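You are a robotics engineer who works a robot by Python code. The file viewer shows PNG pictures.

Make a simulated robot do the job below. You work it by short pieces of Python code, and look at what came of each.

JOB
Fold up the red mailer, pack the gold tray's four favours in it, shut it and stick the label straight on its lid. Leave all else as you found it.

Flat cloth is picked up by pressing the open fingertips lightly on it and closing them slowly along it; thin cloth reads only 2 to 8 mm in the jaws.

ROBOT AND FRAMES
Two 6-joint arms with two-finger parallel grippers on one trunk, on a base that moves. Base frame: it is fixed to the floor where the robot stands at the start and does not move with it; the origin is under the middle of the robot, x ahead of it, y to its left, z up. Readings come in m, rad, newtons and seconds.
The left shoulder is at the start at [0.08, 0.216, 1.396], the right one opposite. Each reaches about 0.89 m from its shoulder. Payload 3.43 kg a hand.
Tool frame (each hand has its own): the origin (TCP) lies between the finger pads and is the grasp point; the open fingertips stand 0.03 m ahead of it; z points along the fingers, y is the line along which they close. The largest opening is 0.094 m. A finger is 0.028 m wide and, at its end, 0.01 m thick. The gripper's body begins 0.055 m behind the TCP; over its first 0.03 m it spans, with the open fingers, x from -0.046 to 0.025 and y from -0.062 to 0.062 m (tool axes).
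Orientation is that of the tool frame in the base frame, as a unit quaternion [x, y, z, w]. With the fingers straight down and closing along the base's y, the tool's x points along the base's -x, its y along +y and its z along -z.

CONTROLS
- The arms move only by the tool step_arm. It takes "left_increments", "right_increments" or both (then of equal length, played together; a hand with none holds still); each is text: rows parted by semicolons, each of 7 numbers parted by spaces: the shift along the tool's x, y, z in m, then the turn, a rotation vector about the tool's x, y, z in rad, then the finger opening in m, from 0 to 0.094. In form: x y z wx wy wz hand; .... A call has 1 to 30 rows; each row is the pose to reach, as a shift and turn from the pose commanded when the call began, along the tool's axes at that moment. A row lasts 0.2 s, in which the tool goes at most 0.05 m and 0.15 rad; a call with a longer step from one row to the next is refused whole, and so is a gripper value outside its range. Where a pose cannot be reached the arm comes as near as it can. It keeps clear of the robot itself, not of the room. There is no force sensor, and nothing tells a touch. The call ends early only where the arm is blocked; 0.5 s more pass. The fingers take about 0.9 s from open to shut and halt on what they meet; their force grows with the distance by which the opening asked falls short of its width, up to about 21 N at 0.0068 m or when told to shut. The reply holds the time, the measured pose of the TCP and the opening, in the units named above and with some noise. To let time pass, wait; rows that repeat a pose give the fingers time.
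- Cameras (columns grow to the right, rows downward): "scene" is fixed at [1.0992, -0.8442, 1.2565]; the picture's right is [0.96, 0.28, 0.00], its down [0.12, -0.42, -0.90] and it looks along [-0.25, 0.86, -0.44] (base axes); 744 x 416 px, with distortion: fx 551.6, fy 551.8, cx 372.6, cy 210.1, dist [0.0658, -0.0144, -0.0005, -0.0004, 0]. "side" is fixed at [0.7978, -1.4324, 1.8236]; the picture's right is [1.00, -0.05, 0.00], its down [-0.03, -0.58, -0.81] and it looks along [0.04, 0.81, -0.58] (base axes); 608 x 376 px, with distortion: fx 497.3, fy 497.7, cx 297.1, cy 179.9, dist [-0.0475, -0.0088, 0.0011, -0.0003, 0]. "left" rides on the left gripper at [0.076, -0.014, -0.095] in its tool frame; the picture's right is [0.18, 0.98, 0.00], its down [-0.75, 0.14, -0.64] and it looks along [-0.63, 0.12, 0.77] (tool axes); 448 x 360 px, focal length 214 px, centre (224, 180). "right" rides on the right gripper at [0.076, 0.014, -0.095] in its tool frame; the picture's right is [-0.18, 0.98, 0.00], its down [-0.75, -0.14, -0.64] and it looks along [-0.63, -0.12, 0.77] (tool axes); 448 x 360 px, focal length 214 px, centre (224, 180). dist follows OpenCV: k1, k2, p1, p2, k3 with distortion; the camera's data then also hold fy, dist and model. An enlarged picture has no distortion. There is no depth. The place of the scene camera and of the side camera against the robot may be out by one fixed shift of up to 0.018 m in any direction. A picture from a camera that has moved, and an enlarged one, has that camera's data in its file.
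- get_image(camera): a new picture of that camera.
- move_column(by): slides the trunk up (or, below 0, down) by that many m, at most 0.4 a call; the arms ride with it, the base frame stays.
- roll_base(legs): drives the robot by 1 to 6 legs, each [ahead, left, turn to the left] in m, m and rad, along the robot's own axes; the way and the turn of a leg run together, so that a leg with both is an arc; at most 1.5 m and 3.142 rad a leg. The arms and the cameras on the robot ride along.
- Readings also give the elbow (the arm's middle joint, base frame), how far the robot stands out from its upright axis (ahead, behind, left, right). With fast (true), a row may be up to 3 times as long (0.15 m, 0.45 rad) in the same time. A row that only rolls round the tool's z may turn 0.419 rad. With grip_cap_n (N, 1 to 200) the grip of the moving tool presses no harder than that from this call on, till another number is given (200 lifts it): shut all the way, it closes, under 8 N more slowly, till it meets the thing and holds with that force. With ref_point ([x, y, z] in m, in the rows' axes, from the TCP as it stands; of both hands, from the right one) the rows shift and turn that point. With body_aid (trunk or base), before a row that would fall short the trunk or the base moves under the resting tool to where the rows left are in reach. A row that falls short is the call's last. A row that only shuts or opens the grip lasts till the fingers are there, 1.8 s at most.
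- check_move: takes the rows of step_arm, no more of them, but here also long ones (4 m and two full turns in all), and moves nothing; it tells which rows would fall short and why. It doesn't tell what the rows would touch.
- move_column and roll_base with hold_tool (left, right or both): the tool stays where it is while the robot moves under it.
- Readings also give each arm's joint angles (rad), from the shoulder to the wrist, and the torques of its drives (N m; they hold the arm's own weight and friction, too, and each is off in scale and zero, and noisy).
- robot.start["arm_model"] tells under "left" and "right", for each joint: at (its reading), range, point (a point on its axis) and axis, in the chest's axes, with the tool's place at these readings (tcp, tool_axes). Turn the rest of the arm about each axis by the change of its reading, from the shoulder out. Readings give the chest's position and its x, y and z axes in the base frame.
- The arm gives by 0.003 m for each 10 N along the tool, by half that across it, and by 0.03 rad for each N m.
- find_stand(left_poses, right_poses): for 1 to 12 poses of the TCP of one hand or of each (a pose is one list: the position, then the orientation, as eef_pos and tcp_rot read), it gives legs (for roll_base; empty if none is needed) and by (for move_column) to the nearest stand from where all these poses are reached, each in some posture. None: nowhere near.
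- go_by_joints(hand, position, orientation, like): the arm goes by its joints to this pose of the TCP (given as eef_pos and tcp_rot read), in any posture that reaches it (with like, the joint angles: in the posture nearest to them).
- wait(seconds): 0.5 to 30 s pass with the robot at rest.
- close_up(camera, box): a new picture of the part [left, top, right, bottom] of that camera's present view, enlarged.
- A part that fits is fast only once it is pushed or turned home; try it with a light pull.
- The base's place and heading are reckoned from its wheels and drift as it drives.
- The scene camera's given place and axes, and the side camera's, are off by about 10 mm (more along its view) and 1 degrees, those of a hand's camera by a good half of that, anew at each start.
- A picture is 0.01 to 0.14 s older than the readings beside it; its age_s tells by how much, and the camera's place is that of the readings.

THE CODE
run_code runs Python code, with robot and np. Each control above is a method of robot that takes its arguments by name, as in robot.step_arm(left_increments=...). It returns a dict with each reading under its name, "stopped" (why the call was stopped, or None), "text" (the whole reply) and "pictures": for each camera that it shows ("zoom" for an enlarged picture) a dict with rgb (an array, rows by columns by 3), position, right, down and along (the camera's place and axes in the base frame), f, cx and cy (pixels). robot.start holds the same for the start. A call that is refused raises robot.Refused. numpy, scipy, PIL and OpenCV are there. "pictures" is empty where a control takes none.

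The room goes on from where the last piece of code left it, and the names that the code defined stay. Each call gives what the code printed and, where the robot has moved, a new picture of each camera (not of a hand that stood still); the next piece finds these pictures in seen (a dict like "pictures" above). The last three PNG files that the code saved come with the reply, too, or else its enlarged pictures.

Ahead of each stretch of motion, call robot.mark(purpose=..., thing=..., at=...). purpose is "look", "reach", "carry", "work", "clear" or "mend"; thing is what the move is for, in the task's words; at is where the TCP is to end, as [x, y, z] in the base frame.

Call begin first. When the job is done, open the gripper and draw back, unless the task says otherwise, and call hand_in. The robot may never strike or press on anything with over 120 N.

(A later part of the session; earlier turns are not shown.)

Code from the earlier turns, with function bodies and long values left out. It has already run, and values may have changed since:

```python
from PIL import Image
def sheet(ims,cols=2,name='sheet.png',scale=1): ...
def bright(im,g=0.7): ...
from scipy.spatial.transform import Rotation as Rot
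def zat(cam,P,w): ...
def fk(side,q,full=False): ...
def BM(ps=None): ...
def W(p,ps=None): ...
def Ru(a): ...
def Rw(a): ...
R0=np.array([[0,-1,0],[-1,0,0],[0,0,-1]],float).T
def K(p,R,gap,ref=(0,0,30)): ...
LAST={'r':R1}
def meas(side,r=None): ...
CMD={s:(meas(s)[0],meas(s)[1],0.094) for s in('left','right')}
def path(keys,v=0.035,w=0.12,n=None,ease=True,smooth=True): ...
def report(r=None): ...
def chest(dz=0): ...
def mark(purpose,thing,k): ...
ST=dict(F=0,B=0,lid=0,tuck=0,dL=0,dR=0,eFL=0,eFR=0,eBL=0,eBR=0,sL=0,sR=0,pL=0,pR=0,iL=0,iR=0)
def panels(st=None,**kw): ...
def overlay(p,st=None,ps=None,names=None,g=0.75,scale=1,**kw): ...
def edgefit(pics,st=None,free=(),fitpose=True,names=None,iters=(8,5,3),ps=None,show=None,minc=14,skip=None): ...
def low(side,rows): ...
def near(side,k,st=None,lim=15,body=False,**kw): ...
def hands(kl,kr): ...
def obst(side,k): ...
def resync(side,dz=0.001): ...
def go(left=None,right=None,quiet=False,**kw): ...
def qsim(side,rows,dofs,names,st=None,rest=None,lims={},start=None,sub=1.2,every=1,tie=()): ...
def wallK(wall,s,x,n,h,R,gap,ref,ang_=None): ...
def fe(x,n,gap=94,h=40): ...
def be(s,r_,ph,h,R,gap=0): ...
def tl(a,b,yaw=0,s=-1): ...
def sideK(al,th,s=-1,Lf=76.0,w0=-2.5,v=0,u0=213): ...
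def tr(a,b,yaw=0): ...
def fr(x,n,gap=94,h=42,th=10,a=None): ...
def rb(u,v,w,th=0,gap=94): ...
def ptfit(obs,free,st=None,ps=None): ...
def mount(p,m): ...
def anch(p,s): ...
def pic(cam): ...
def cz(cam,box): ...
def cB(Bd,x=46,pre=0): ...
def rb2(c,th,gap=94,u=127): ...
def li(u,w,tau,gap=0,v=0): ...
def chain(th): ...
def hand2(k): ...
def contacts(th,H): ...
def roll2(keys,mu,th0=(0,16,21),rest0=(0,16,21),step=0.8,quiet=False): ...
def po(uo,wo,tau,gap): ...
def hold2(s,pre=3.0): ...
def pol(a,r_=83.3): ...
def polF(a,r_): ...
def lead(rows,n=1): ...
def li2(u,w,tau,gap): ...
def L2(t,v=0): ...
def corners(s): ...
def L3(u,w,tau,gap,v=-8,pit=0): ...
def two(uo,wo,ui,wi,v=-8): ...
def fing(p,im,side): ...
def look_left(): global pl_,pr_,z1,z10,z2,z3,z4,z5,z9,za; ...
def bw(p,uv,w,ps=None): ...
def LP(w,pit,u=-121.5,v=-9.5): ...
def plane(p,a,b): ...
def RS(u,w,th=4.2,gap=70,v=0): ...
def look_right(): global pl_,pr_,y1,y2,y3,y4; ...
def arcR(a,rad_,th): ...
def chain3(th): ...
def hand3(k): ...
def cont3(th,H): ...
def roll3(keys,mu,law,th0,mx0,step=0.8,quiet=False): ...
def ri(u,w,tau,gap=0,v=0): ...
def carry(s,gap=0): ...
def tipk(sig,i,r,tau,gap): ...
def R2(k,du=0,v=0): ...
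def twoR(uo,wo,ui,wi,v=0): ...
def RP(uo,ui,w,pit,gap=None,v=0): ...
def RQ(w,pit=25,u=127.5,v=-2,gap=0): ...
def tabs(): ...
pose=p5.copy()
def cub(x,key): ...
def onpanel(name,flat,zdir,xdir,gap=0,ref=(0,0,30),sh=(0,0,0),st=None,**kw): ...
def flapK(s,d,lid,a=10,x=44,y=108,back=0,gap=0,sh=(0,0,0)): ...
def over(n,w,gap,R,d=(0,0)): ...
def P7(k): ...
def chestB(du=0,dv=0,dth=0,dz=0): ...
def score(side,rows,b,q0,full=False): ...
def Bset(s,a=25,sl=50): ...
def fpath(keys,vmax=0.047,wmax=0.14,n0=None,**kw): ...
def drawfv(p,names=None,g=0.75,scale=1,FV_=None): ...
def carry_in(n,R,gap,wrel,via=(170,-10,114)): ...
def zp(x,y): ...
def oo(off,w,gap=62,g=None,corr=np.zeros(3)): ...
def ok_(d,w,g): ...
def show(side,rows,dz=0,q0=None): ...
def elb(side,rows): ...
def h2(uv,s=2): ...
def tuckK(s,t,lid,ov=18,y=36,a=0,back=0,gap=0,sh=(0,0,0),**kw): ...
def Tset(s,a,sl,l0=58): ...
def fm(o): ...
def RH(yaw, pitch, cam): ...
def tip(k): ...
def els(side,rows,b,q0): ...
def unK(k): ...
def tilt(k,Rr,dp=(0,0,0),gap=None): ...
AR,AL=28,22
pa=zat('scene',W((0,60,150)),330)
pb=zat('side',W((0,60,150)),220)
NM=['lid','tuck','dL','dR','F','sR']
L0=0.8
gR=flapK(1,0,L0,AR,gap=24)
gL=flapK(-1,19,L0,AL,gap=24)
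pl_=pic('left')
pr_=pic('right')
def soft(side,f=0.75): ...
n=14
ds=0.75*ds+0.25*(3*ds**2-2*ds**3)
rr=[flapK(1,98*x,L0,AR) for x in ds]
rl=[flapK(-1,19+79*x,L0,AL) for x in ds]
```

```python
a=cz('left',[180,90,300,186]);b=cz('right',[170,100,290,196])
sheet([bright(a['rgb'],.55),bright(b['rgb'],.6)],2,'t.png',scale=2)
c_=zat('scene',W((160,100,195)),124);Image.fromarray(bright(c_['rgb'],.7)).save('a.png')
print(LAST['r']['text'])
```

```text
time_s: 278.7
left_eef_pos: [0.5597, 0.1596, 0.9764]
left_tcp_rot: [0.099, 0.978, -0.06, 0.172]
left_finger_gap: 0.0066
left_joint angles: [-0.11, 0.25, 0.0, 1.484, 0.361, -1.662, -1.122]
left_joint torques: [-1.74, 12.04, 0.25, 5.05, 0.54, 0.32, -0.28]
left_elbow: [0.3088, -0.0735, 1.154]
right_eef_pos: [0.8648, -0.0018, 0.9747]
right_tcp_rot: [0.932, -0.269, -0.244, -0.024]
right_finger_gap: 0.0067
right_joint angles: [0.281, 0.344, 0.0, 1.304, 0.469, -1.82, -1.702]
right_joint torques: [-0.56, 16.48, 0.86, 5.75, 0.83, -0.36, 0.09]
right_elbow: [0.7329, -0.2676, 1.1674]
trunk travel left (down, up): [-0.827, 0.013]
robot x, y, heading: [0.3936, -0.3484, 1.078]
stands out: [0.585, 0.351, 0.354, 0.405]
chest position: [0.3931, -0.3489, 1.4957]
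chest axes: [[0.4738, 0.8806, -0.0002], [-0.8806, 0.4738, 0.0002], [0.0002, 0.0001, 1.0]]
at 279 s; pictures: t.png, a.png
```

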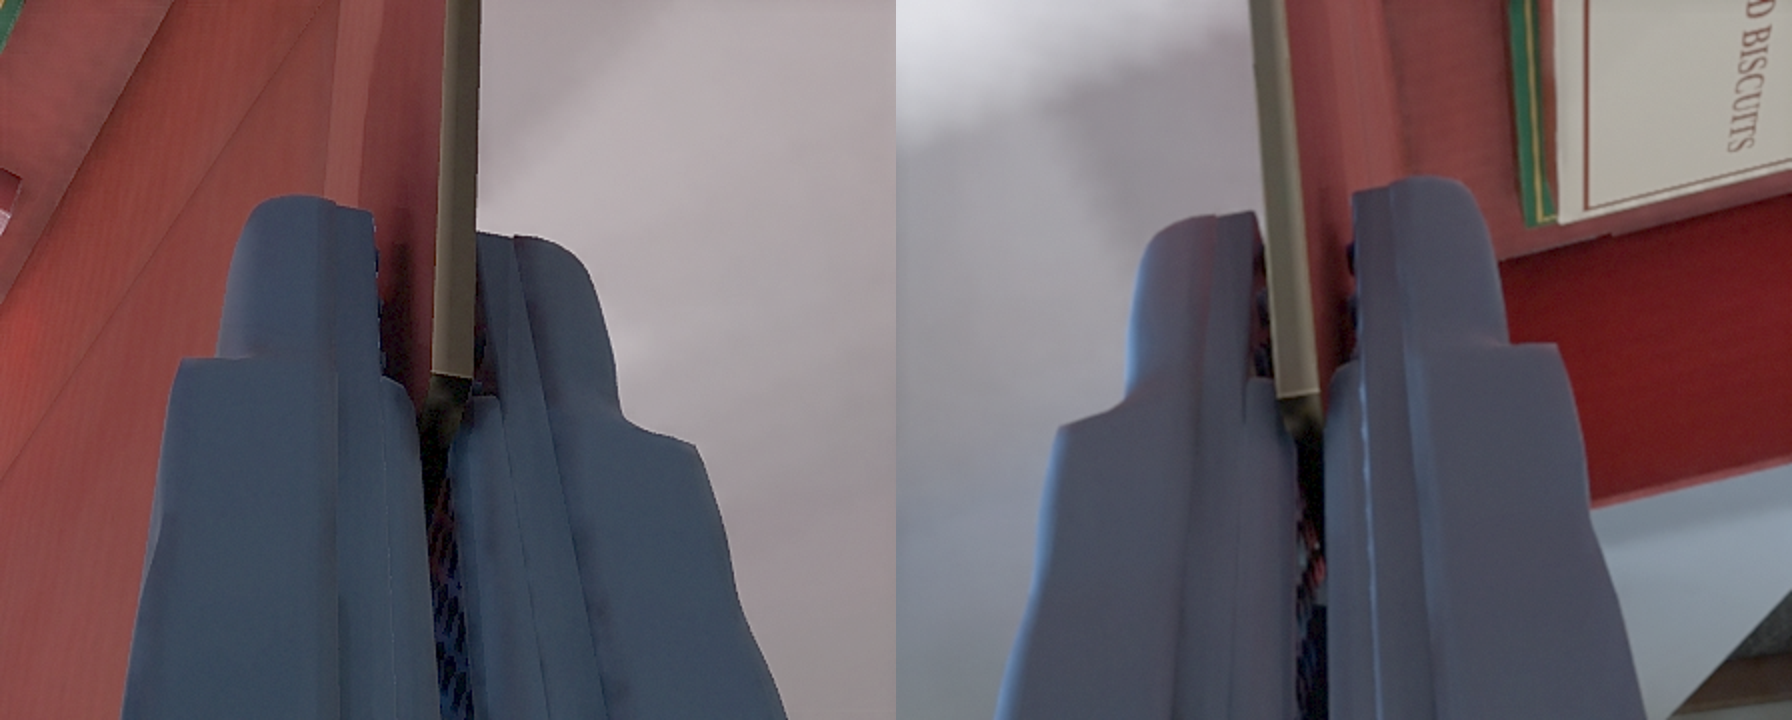

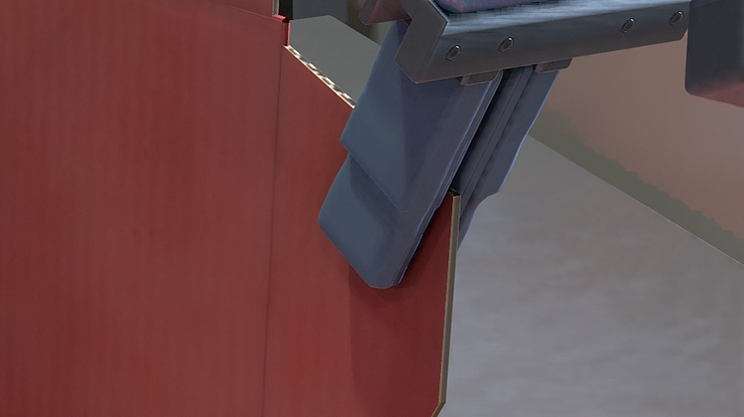

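```python
r=go(left=rl,right=rr)
ST.update(dL=98,dR=98)
pa=zat('scene',W((0,40,130)),330);pb=zat('side',W((0,40,130)),220);pl_=pic('left');pr_=pic('right')
ps_,st_=edgefit([pa,pb],ST,free=('lid','B'),names=['lid','tuck','dL','dR','F','sR','base'])
sheet([overlay(pa,names=NM),overlay(pb,names=NM)],2,'s.png',scale=1.3)
sheet([overlay(pl_,names=NM+['pL','pR'],scale=2),overlay(pr_,names=NM+['pL','pR'],scale=2)],2,'t.png')
```

```text
left tip [-110.6   55.4  188.6] meas-cmd [ 0.5 -0.6 -1.4] rot [ 0.2 -0.1  0.3] gap 6.6 tq [-1.43, 10.55, 0.26, 5.15, 0.36, 0.64, -0.34]
right tip [110.5  57.7 189.1] meas-cmd [-0.6  1.7 -0.9] rot [ 0.2  0.1 -0.2] gap 6.7 tq [-0.73, 8.99, 0.97, 6.01, 0.52, 0.68, -0.05]
t 282.0 chest [0.3929, -0.3489, 1.4957] stopped None {}
n [207, 355] med 0.55 shift [-1.9  2.7  0. ] yaw 0.21 {'lid': np.float64(-0.7), 'B': np.float64(85.4)}
at 282 s; pictures: scene, right, left, side, s.png, t.png
```

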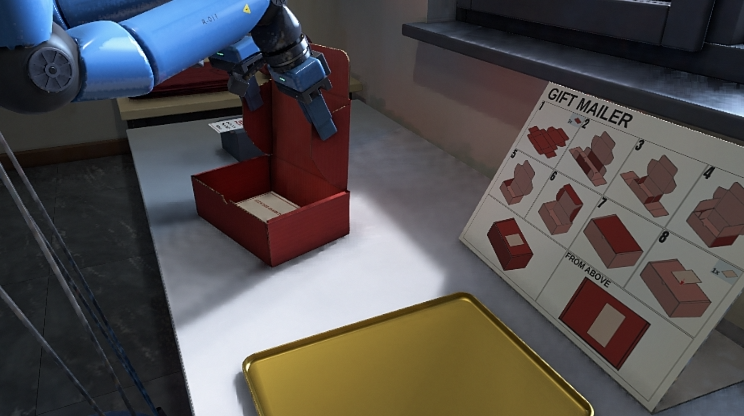

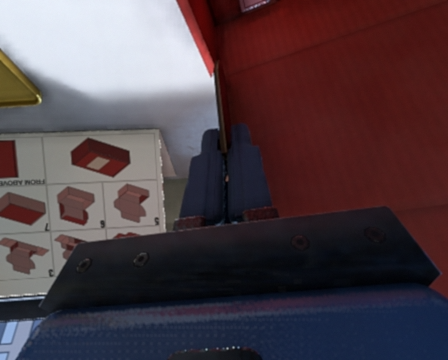

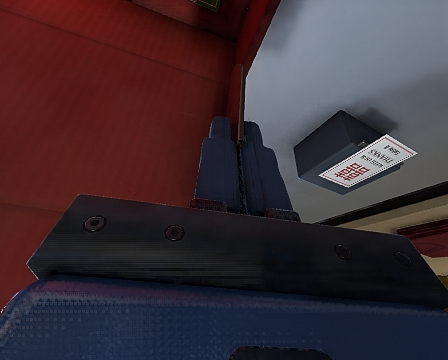

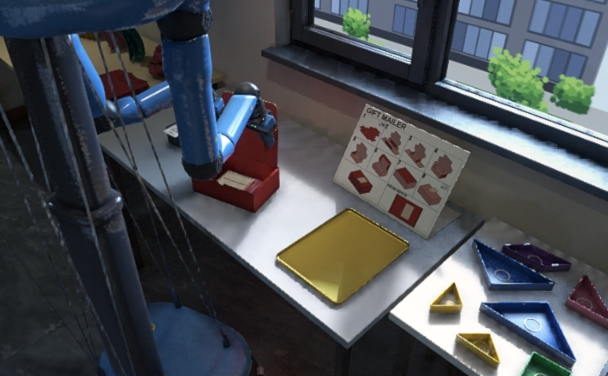

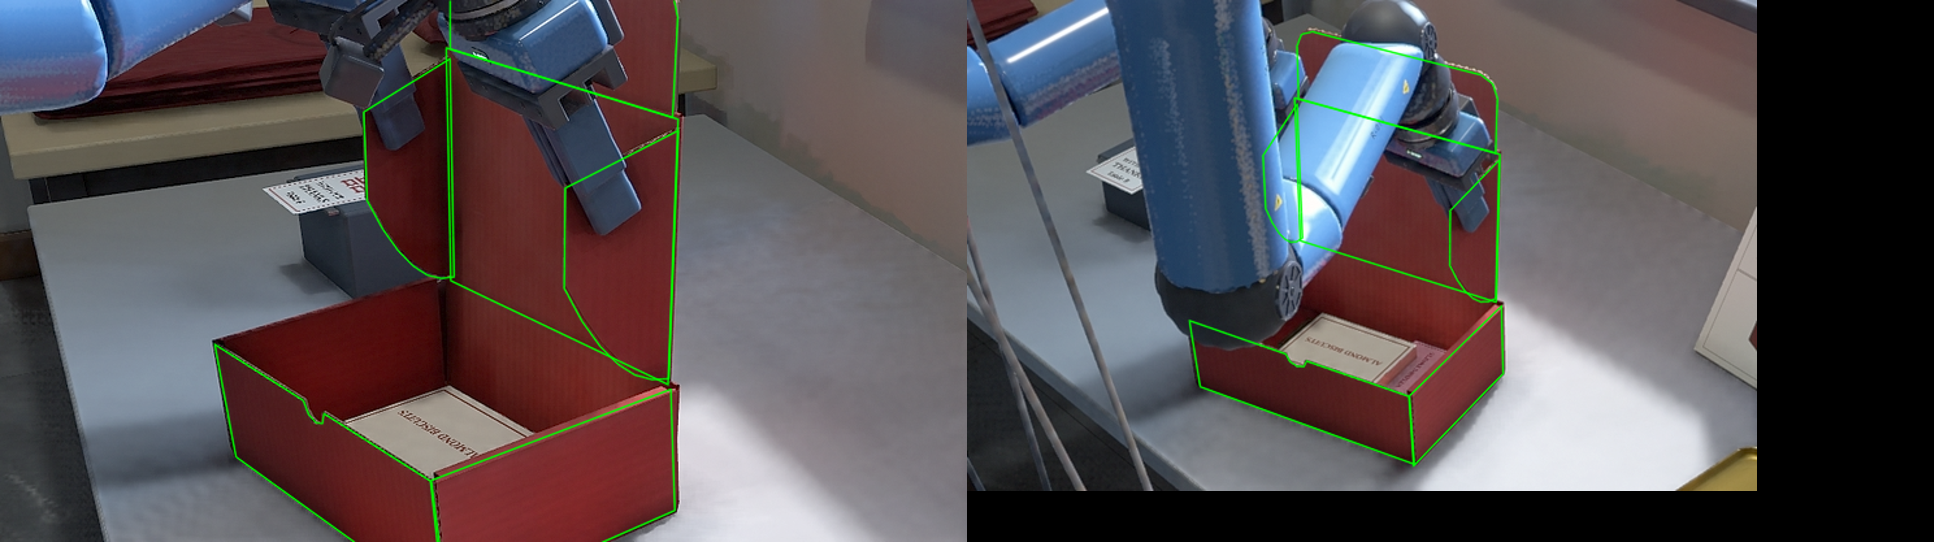

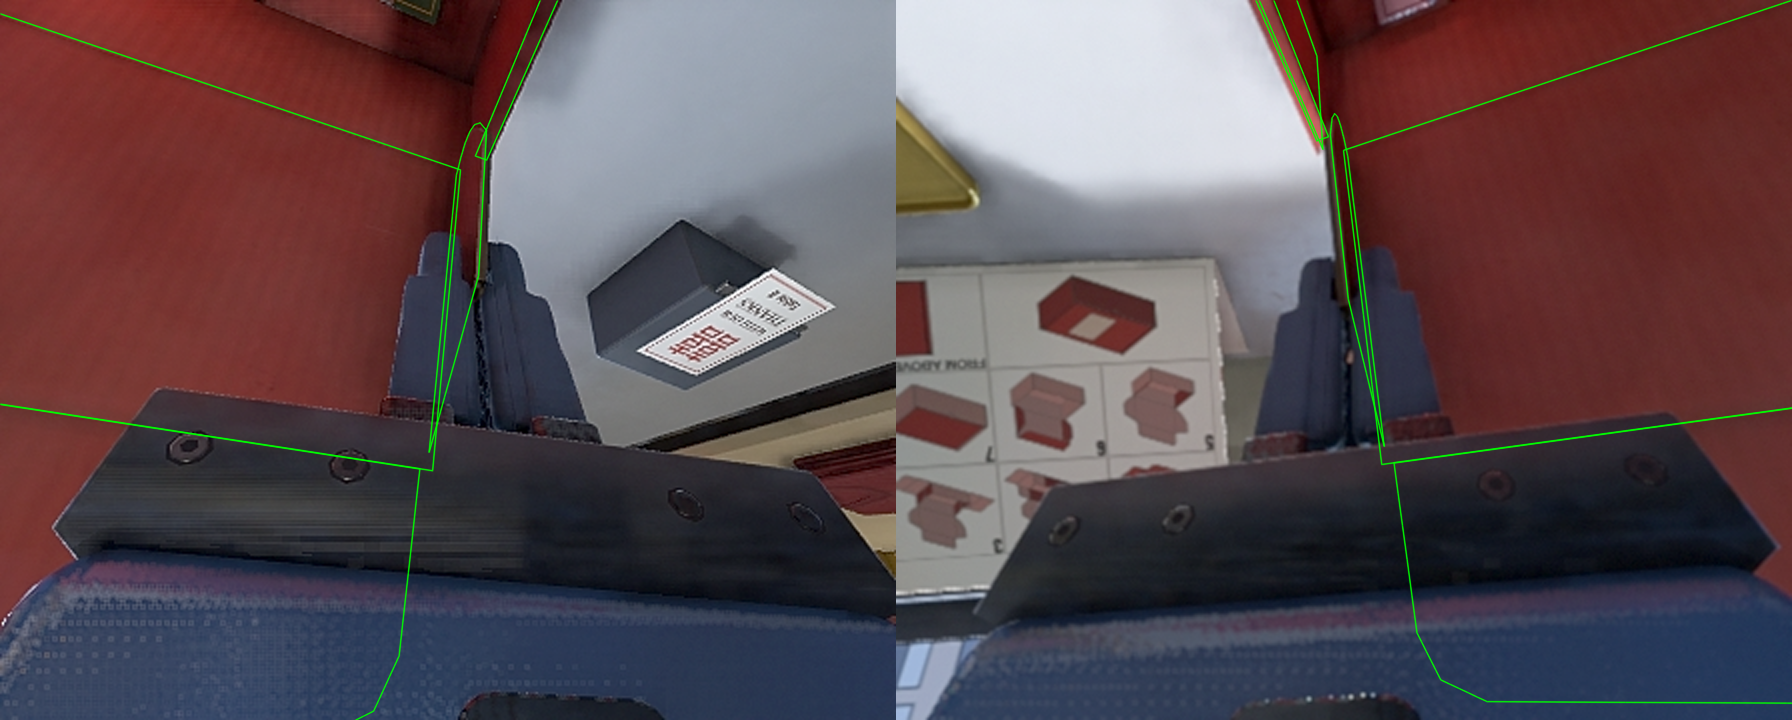

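```python
a=cz('left',[195,20,295,100]);b=cz('right',[165,20,265,100])
sheet([bright(a['rgb'],.5),bright(b['rgb'],.55)],2,'t.png',scale=2)
LB1=cz('left',[285,95,425,207]);Image.fromarray(bright(LB1['rgb'],.7)).resize((1344,1080),Image.BICUBIC).save('a.png')
c_=zat('scene',W((120,70,95)),124);Image.fromarray(bright(c_['rgb'],.6)).resize((1488,834),Image.BICUBIC).save('b.png')
```

```text
at 282 s; pictures: t.png, a.png, b.png
```

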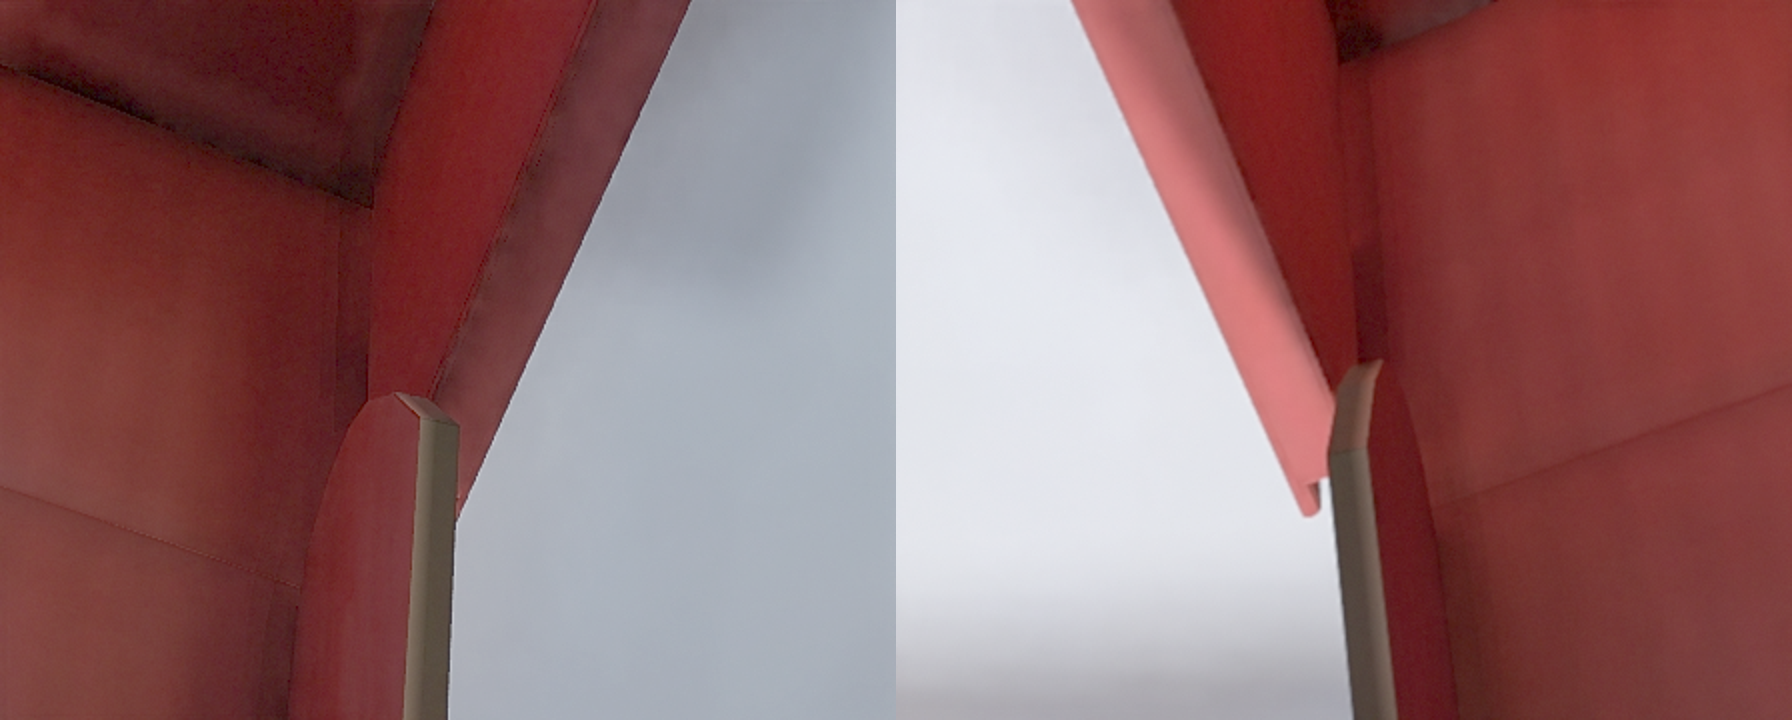

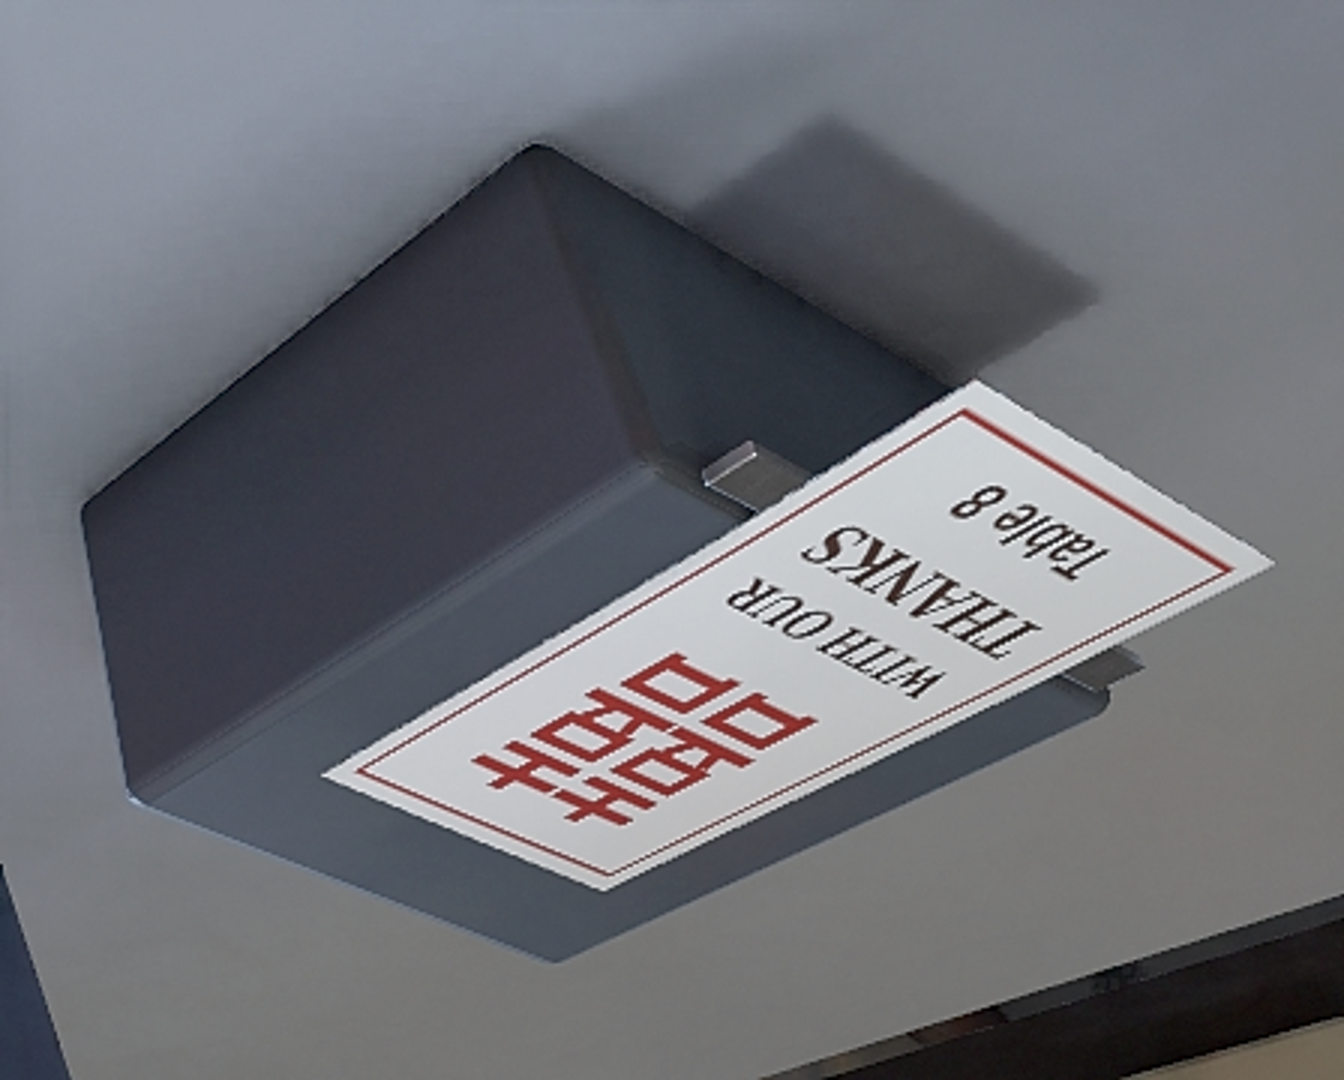

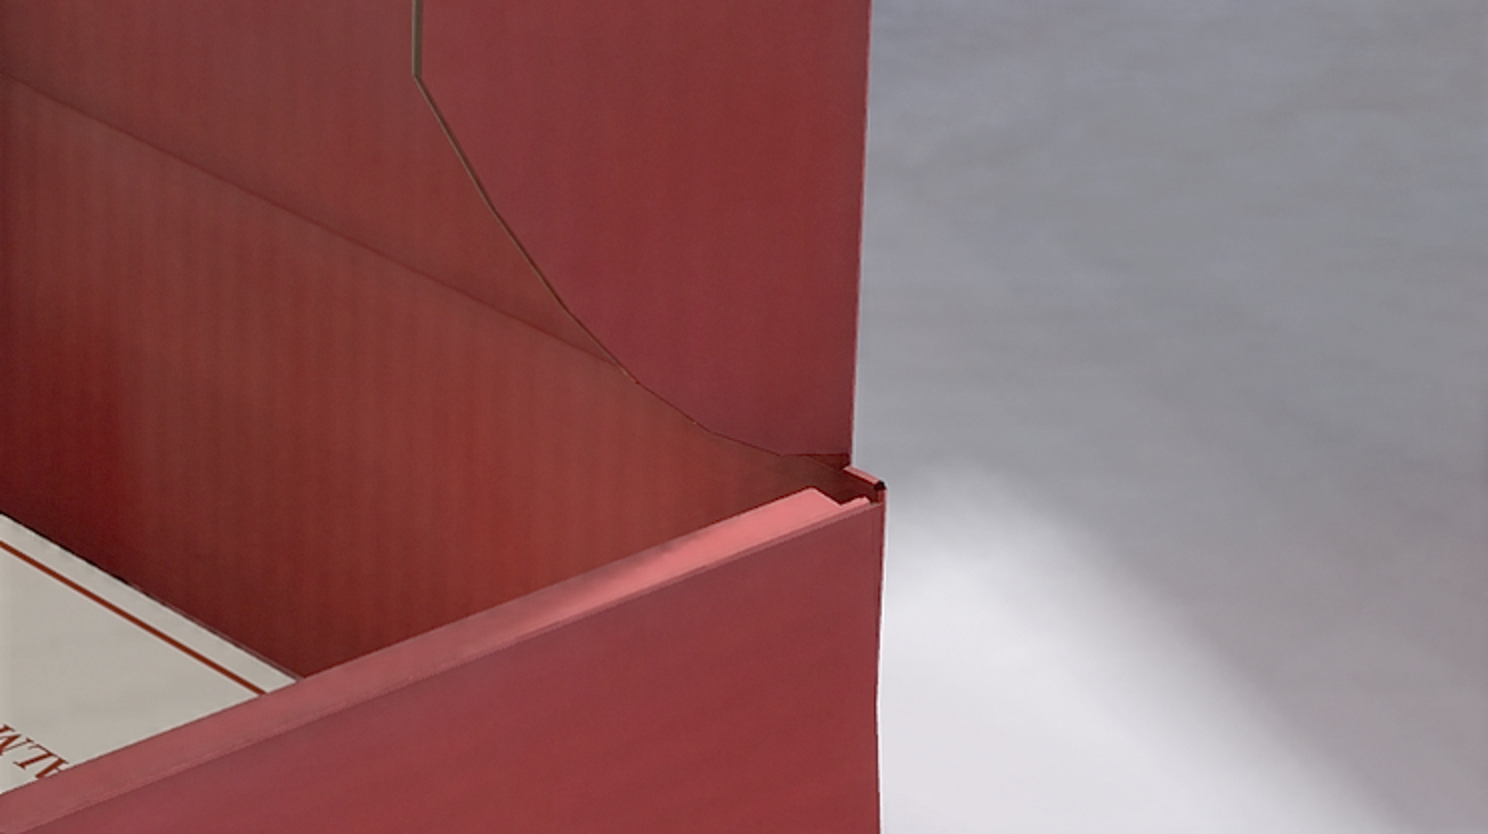

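```python
R_,t_,_=panels()['dR'];wc=(R_@[188.6,232.2,-1.5]+t_);print(wc)
print('L flap',bw(a,h2((438,423)),wc[2]),'wall',bw(a,h2((522,190)),84.5),bw(a,h2((440,385)),84.5),'outer',bw(a,h2((600,190)),84.5))
print('R flap',bw(b,h2((454,452)),wc[2]),'wall',bw(b,h2((354,215)),84.5),bw(b,h2((432,385)),84.5),'outer',bw(b,h2((274,215)),84.5))
SL=55;LM=56
def low_rows(l0,l1,n):
    x=np.linspace(0,1,n+1)[1:];x=0.7*x+0.3*(3*x*x-2*x**3);ls=l0+(l1-l0)*x
    sl=lambda l:SL*np.clip((l-14)/(LM-14),0,1)
    return [flapK(-1,99,l,AL,sh=(0,sl(l)+1,0)) for l in ls],[flapK(1,99,l,AR,sh=(0,sl(l)+1,0)) for l in ls],ls
rl,rr,ls=low_rows(L0,LM,16)
_=show('right',rr);_=show('left',rl);print(low('right',rr),low('left',rl),min(hands(x,y) for x,y in zip(rl,rr)))
print(near('right',flapK(1,99,LM,AR,gap=6),lim=25,lid=LM,dL=99,dR=99),near('left',flapK(-1,99,LM,AL,gap=6),lim=25,lid=LM,dL=99,dR=99))
```

```text
[107.263   25.5935 153.987 ]
L flap [[-107.    26.9  154. ]] wall [[-121.2   39.4   84.5]] [[-121.1   59.4   84.5]] outer [[-128.2   36.8   84.5]]
R flap [[107.2  27.7 154. ]] wall [[121.9  49.8  84.5]] [[121.1  68.8  84.5]] outer [[129.1  47.1  84.5]]
right 16 rows maxerr 0.0000 minmargin 0.50 maxdq 0.28 lowest elbow [ 166. -358.  369.] q end [-0.38 -0.29  0.    1.25 -2.17 -0.61  2.5 ]
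[110.  52. 188.] [-0.18 -0.13  0.    1.92 -0.17 -1.37  0.39] el 228 wr 414 e 0.0
[110.  46. 186.] [-0.19 -0.18  0.    1.93 -0.19 -1.3   0.41] el 227 wr 399 e 0.0
[110.  40. 183.] [-0.21 -0.23  0.    1.95 -0.22 -1.21  0.44] el 228 wr 383 e 0.0
[110.  34. 180.] [-0.23 -0.28  0.    1.95 -0.26 -1.12  0.49] el 231 wr 366 e 0.0
[110.  31. 176.] [-0.24 -0.31  0.    1.94 -0.3  -1.02  0.54] el 234 wr 352 e 0.0
[110.  30. 172.] [-0.26 -0.35  0.    1.92 -0.36 -0.91  0.6 ] el 238 wr 340 e 0.0
[110.  29. 167.] [-0.28 -0.37  0.    1.89 -0.44 -0.8   0.69] el 243 wr 329 e 0.0
[110.  28. 161.] [-0.3  -0.39  0.    1.85 -0.54 -0.7   0.8 ] el 247 wr 318 e 0.0
[110.  28. 156.] [-0.31 -0.4   0.    1.79 -0.68 -0.6   0.95] el 250 wr 309 e 0.0
[110.  28. 149.] [-0.33 -0.41  0.    1.73 -0.87 -0.53  1.15] el 252 wr 301 e 0.0
[110.  28. 143.] [-0.34 -0.4   0.    1.66 -1.11 -0.47  1.4 ] el 253 wr 295 e 0.0
[110.  29. 137.] [-0.36 -0.39  0.    1.59 -1.37 -0.45  1.67] el 253 wr 290 e 0.0
[110.  30. 131.] [-0.37 -0.37  0.    1.51 -1.64 -0.46  1.95] el 251 wr 286 e 0.0
[110.  32. 125.] [-0.37 -0.35  0.    1.42 -1.86 -0.5   2.18] el 248 wr 284 e 0.0
[110.  34. 119.] [-0.38 -0.32  0.    1.34 -2.04 -0.55  2.36] el 245 wr 282 e 0.0
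[110.  35. 114.] [-0.38 -0.29  0.    1.25 -2.17 -0.61  2.5 ] el 242 wr 282 e 0.0
left 16 rows maxerr 0.0000 minmargin 0.49 maxdq 0.16 lowest elbow [-265. -367.  369.] q end [-0.81 -0.14  0.    1.22 -1.62 -0.77  2.09]
[-110.   52.  188.] [-0.51  0.08  0.    1.72 -0.2  -1.52  0.6 ] el 229 wr 415 e 0.0
[-110.   46.  186.] [-0.53  0.04  0.    1.75 -0.23 -1.46  0.63] el 226 wr 398 e 0.0
[-110.   40.  183.] [-0.56 -0.01  0.    1.77 -0.27 -1.4   0.66] el 226 wr 380 e 0.0
[-110.   34.  180.] [-0.58 -0.06  0.    1.79 -0.31 -1.33  0.7 ] el 227 wr 362 e 0.0
[-110.   31.  176.] [-0.61 -0.09  0.    1.79 -0.36 -1.25  0.75] el 229 wr 346 e 0.0
[-110.   30.  172.] [-0.63 -0.13  0.    1.79 -0.42 -1.17  0.81] el 232 wr 332 e 0.0
[-110.   29.  167.] [-0.66 -0.15  0.    1.77 -0.49 -1.08  0.89] el 236 wr 319 e 0.0
[-110.   28.  161.] [-0.68 -0.18  0.    1.74 -0.58 -1.    0.98] el 240 wr 306 e 0.0
[-110.   28.  156.] [-0.71 -0.2   0.    1.7  -0.68 -0.93  1.08] el 244 wr 295 e 0.0
[-110.   28.  149.] [-0.73 -0.21  0.    1.65 -0.8  -0.86  1.21] el 246 wr 285 e 0.0
[-110.   28.  143.] [-0.75 -0.21  0.    1.59 -0.93 -0.81  1.35] el 248 wr 276 e 0.0
[-110.   29.  137.] [-0.77 -0.21  0.    1.52 -1.07 -0.77  1.5 ] el 248 wr 269 e 0.0
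[-110.   30.  131.] [-0.78 -0.2   0.    1.45 -1.22 -0.75  1.66] el 246 wr 264 e 0.0
[-110.   32.  125.] [-0.79 -0.18  0.    1.37 -1.37 -0.74  1.81] el 244 wr 260 e 0.0
[-110.   34.  119.] [-0.8  -0.16  0.    1.29 -1.51 -0.75  1.96] el 240 wr 257 e 0.0
[-110.   35.  114.] [-0.81 -0.14  0.    1.22 -1.62 -0.77  2.09] el 236 wr 255 e 0.0
35.5 50.1 87
{'dR': 1, 'sR': 19, 'pR': 17, 'iR': 18} {'dL': 1, 'sL': 20, 'pL': 17, 'iL': 19}
at 282 s; pictures: none, as the robot has not moved
```

```python
def low_rows(l0,l1,n):
    x=np.linspace(0,1,n+1)[1:];x=0.7*x+0.3*(3*x*x-2*x**3);ls=l0+(l1-l0)*x
    sl=lambda l:SL*np.clip((l-14)/(LM-14),0,1)
    return [flapK(-1,98,l,AL,sh=(0,sl(l)+1,0)) for l in ls],[flapK(1,98,l,AR,sh=(0,sl(l)+1,0)) for l in ls],ls
rl,rr,ls=low_rows(L0,LM,16)
mark('work','lid of the mailer',rr[-1])
r=go(left=rl,right=rr)
poseZ=pose.copy()
ps=pose.copy();ps[:3]+=BM()@np.array([-1.9,SL+4,0])/1000
st=dict(ST,lid=LM-2,B=86.5)
pa=zat('scene',W((0,55,110)),330);pb=zat('side',W((0,55,110)),220);pl_=pic('left');pr_=pic('right')
ps_,st_=edgefit([pa,pb],st,free=('lid','B','tuck'),names=['lid','tuck','F','sR','base','B'],ps=ps,iters=(10,6,4,3))
sheet([overlay(pa,st_,ps_,names=NM),overlay(pb,st_,ps_,names=NM)],2,'s.png',scale=1.3)
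sheet([overlay(pl_,st_,ps_,names=NM+['pL','pR'],scale=2),overlay(pr_,st_,ps_,names=NM+['pL','pR'],scale=2)],2,'t.png')
```

```text
left tip [-109.8   35.8  111.6] meas-cmd [ 1.3  0.6 -2.7] rot [ 0.4 -0.1  0.1] gap 6.6 tq [-1.97, 6.49, -0.29, 4.46, -0.66, 0.43, -0.42]
right tip [110.  36. 114.] meas-cmd [-1.1  0.7 -0.4] rot [ 0.6  0.2 -0.1] gap 6.7 tq [-0.51, 2.31, 0.91, 4.33, -0.46, 0.43, -0.01]
t 285.7 chest [0.3926, -0.3494, 1.4958] stopped None {}
n [240, 310] med 0.37 shift [-1.8 57.8  0. ] yaw -0.29 {'lid': np.float64(56.4), 'B': np.float64(84.0), 'tuck': np.float64(2.2)}
at 286 s; pictures: scene, right, left, side, s.png, t.png
```

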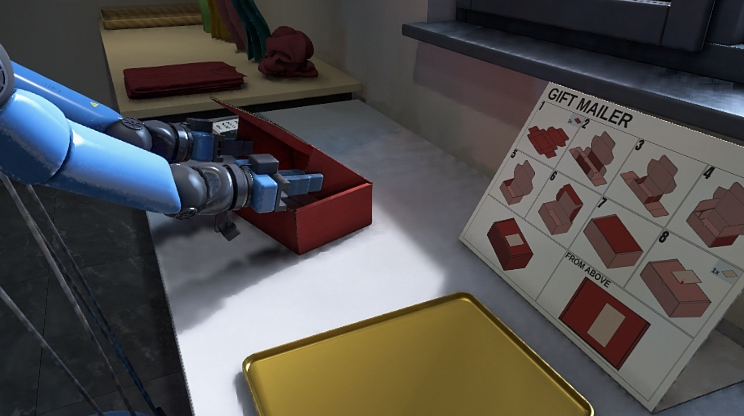

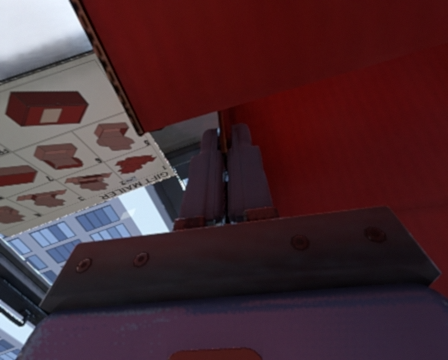

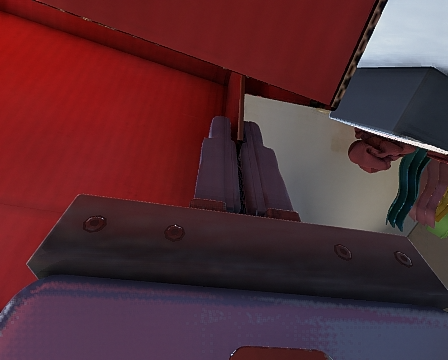

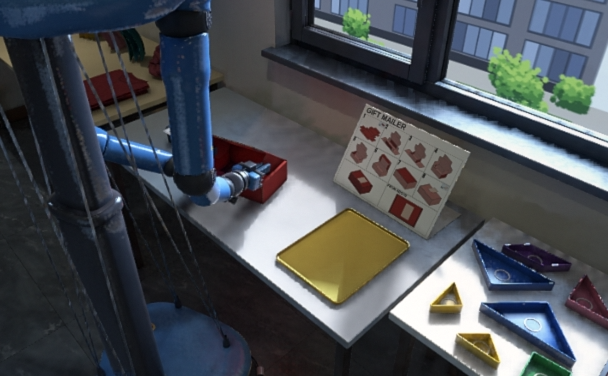

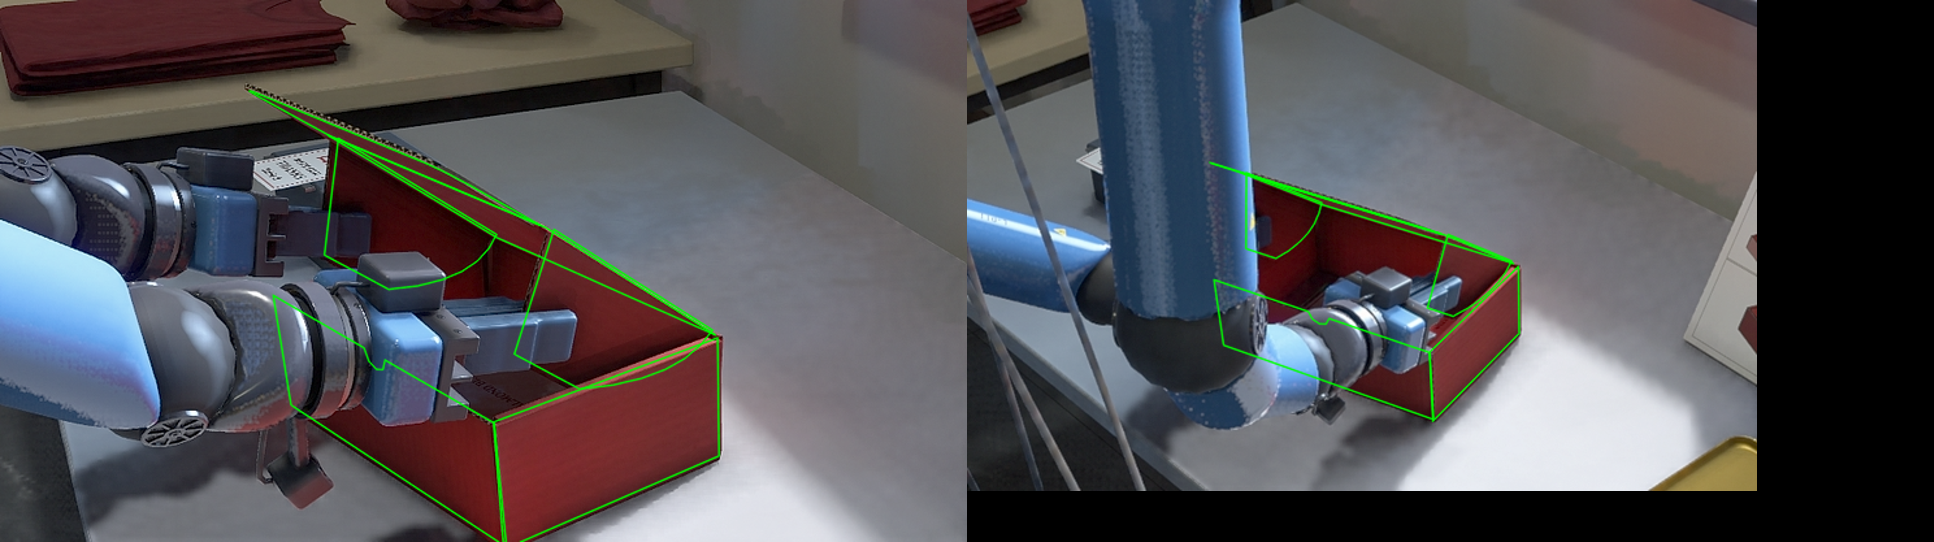

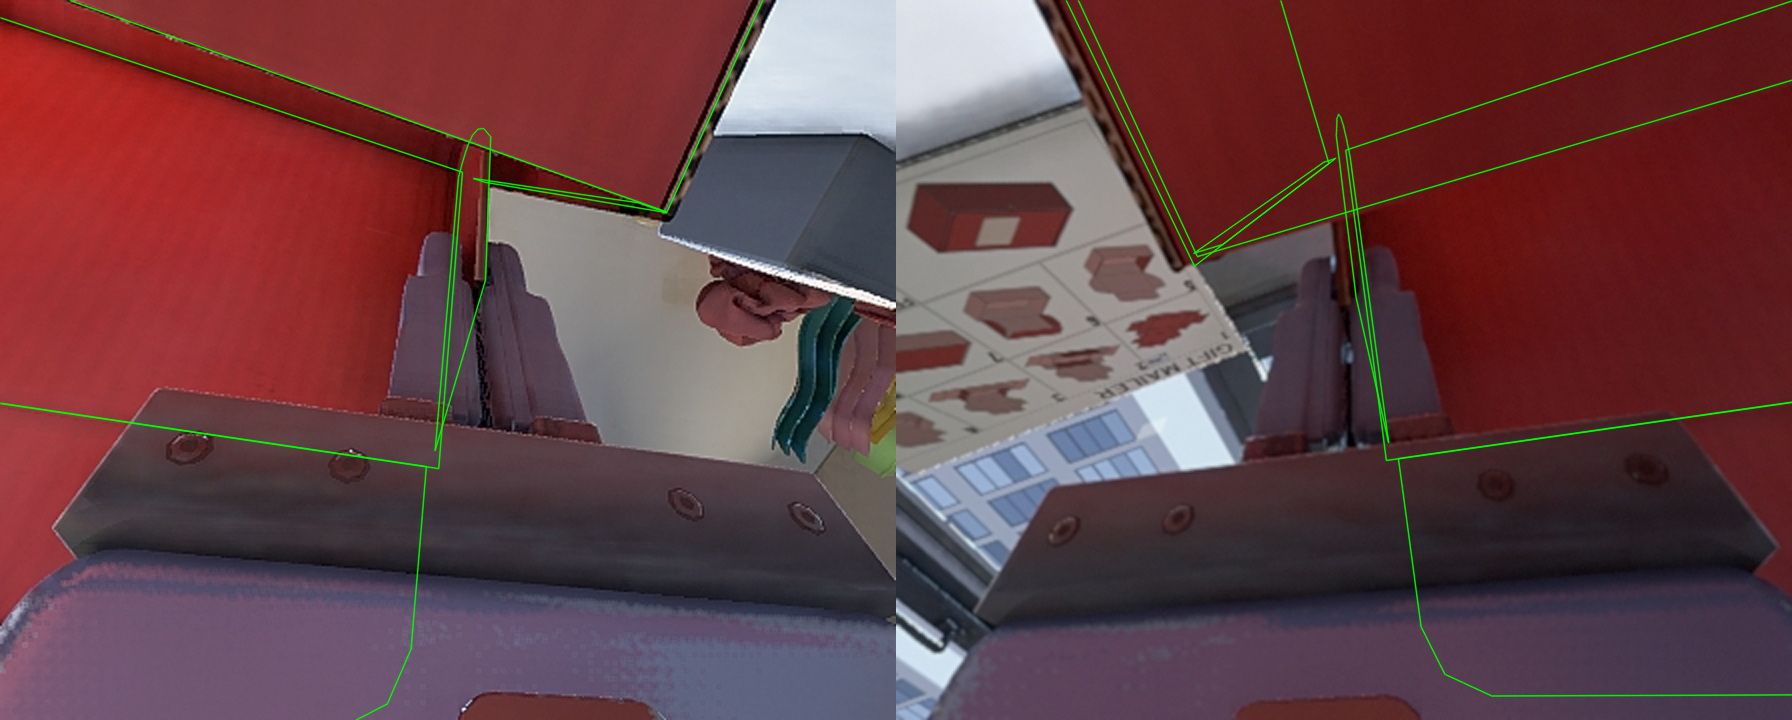

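```python
pose[:]=ps_;ST.update(lid=56.2,B=84.2,tuck=0,dL=98,dR=98)
for sd in('left','right'): print(sd,unK(CMD[sd])[0].round(1),unK(flapK(1 if sd=='right' else -1,98,56.2,AR if sd=='right' else AL))[0].round(1))
for dz in(-0.14,-0.18):
    b=(0,0,0,dz)
    qL=score('left',[CMD['left']],b,LAST['r']['left_joint angles'],True);qR=score('right',[CMD['right']],b,LAST['r']['right_joint angles'],True)
    print(dz,fm(qL[0]),qL[1].round(2),fm(qR[0]),qR[1].round(2))
    ks=Tset(-1,0,0,56.2);rows=[ks[0]]+path(ks,n=14);o,Q=score('left',rows,b,[0.2,0,0,1.5,-1.6,1.8,0.6],True);print(fm(o),Q[0].round(2),Q[-1].round(2))
    for tl in(20,30,40):
        ks=[K((20,-30,175),Ru(tl)@R0,0),K((20,-45,84),Ru(tl)@R0,0)];o,Q=score('right',ks,b,[-0.4,0,0,1.5,-0.4,-1.2,0.6],True);print(tl,fm(o),Q.round(2).tolist())
```

```text
left [-109.2  -23.2  114.1] [-111.1  -20.8  113.9]
right [113.  -22.  114.1] [111.1 -20.8 113.9]
-0.14 {'e': 0.0, 'm': 0.74, 'el': 266.0, 'wr': 256.0, 's6': 0.83, 'dq': 0.0} [[-0.8  -0.29  0.    1.82 -1.18 -0.83  1.44]] {'e': 0.0, 'm': 0.66, 'el': 269.0, 'wr': 283.0, 's6': 0.48, 'dq': 0.0} [[-0.36 -0.49  0.    1.88 -1.47 -0.48  1.67]]
{'e': 0.0, 'm': 0.17, 'el': 257.0, 'wr': 515.0, 's6': 1.74, 'dq': 0.22} [ 0.21  0.08  0.    1.51 -1.57  1.84  0.71] [ 0.22  0.14  0.    1.11 -1.66  1.83 -1.63]
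20 {'e': 0.0, 'm': 0.1, 'el': 230.0, 'wr': 377.0, 's6': 1.61, 'dq': 0.29} [[-0.41, 0.05, 0.0, 2.17, -0.16, -1.9, 0.39], [-0.43, -0.09, 0.0, 2.01, -0.16, -1.61, 0.45]]
30 {'e': 0.0, 'm': 0.3, 'el': 229.0, 'wr': 340.0, 's6': 1.41, 'dq': 0.29} [[-0.46, -0.06, 0.0, 2.24, -0.25, -1.7, 0.43], [-0.49, -0.19, 0.0, 2.05, -0.27, -1.41, 0.53]]
40 {'e': 0.0, 'm': 0.3, 'el': 236.0, 'wr': 307.0, 's6': 1.21, 'dq': 0.28} [[-0.53, -0.17, 0.0, 2.26, -0.36, -1.48, 0.5], [-0.56, -0.28, 0.0, 2.05, -0.41, -1.21, 0.65]]
-0.18 {'e': 0.0, 'm': 0.61, 'el': 269.0, 'wr': 256.0, 's6': 0.88, 'dq': 0.0} [[-0.8  -0.3   0.    1.96 -1.08 -0.88  1.29]] {'e': 0.0, 'm': 0.54, 'el': 274.0, 'wr': 283.0, 's6': 0.5, 'dq': 0.0} [[-0.36 -0.52  0.    2.02 -1.25 -0.5   1.43]]
{'e': 0.0, 'm': 0.17, 'el': 255.0, 'wr': 515.0, 's6': 1.74, 'dq': 0.22} [ 0.21  0.07  0.    1.64 -1.53  1.84  0.84] [ 0.22  0.09  0.    1.3  -1.62  1.84 -1.48]
20 {'e': 0.004, 'm': 0.0, 'el': 229.0, 'wr': 377.0, 's6': 1.74, 'dq': 0.26} [[-0.41, 0.1, 0.0, 2.24, -0.17, -2.01, 0.36], [-0.43, -0.05, 0.0, 2.11, -0.16, -1.74, 0.43]]
30 {'e': 0.0, 'm': 0.17, 'el': 229.0, 'wr': 340.0, 's6': 1.54, 'dq': 0.3} [[-0.46, 0.0, 0.0, 2.31, -0.26, -1.84, 0.39], [-0.49, -0.16, 0.0, 2.16, -0.26, -1.54, 0.49]]
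40 {'e': 0.0, 'm': 0.22, 'el': 231.0, 'wr': 307.0, 's6': 1.33, 'dq': 0.29} [[-0.53, -0.12, 0.0, 2.35, -0.36, -1.62, 0.45], [-0.56, -0.26, 0.0, 2.17, -0.39, -1.33, 0.6]]
at 286 s; pictures: none, as the robot has not moved
```

```python
DZ=-0.15
def jpath(side,q0,q1,gap,dz=0,n=14):
    c,A=chest(dz);out=[]
    for s in np.linspace(0,1,n+1):
        p,Rr=fk(side,np.array(q0)*(1-s)+np.array(q1)*s);out.append((c+A@p,A@Rr,gap/1000))
    return out
cl=CMD['left'];pl,Rl,_=unK(cl);zl=Rl[:,2]
o1=K(pl,Rl,20)
kl=[o1,K(pl-zl*20+[0,0,1],Rl,20),K(pl-zl*42+[-6,0,3],Rw(-6)@Rl,22),K((-160,-85,140),Rw(-18)@Rl,26),K((-195,-85,165),Rw(-26)@Rl,28)]
rl=fpath(kl,vmax=0.03)
o,Q=score('left',rl,(0,0,0,DZ),[-0.8,-0.29,0,1.82,-1.18,-0.83,1.44],True);print(fm(o),Q[-1].round(2))
print([near('left',k,lim=22) for k in rl])
hT=tuckK(-1,0,56.2,back=70,gap=28);o,Qh=score('left',[hT],(0,0,0,DZ),[0.2,0,0,1.5,-1.6,1.8,0.6],True);print(fm(o),Qh.round(2),unK(hT)[0])
for k in jpath('left',Q[-1],Qh[0],28,DZ): print(tip(k),near('left',k,lim=40),low('left',[k]),obst('left',k))
```

```text
{'e': 0.0, 'm': 0.35, 'el': 226.0, 'wr': 226.0, 's6': 0.26, 'dq': 0.88} [ 0.07 -0.62  0.    2.21  0.97 -0.61 -0.93]
[{'dL': 6}, {'dL': 14}, {}, {}, {}, {}, {}]
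{'e': 0.0, 'm': 0.08, 'el': 282.0, 'wr': 563.0, 's6': 1.92, 'dq': 0.0} [[ 0.3   0.1   0.    1.51 -1.56  1.92  0.74]] [-164.5     -60.2462  203.0768]
[-195.  -85.  165.] {} 100.7 (161, 539)
[-247.  -53.  165.] {} 95.4 (116, 567)
[-294.  -28.  179.] {} 94.4 (107, 603)
[-331.  -10.  206.] {} 101.1 (119, 627)
[-354.    2.  241.] {} 110.5 (124, 641)
[-361.    9.  278.] {} 124.1 (109, 649)
[-352.   12.  313.] {} 140.2 (107, 651)
[-329.   12.  340.] {} 134.1 (110, 647)
[-296.   10.  355.] {} 130.7 (110, 637)
[-259.    6.  357.] {} 129.5 (110, 619)
[-221.   -1.  344.] {} 130.2 (107, 588)
[-190.  -10.  318.] {} 132.7 (96, 556)
[-168.  -23.  283.] {} 136.9 (80, 532)
[-159.  -40.  243.] {} 130.5 (59, 520)
[-164.  -60.  203.] {} 108.4 (43, 524)
at 286 s; pictures: none, as the robot has not moved
```

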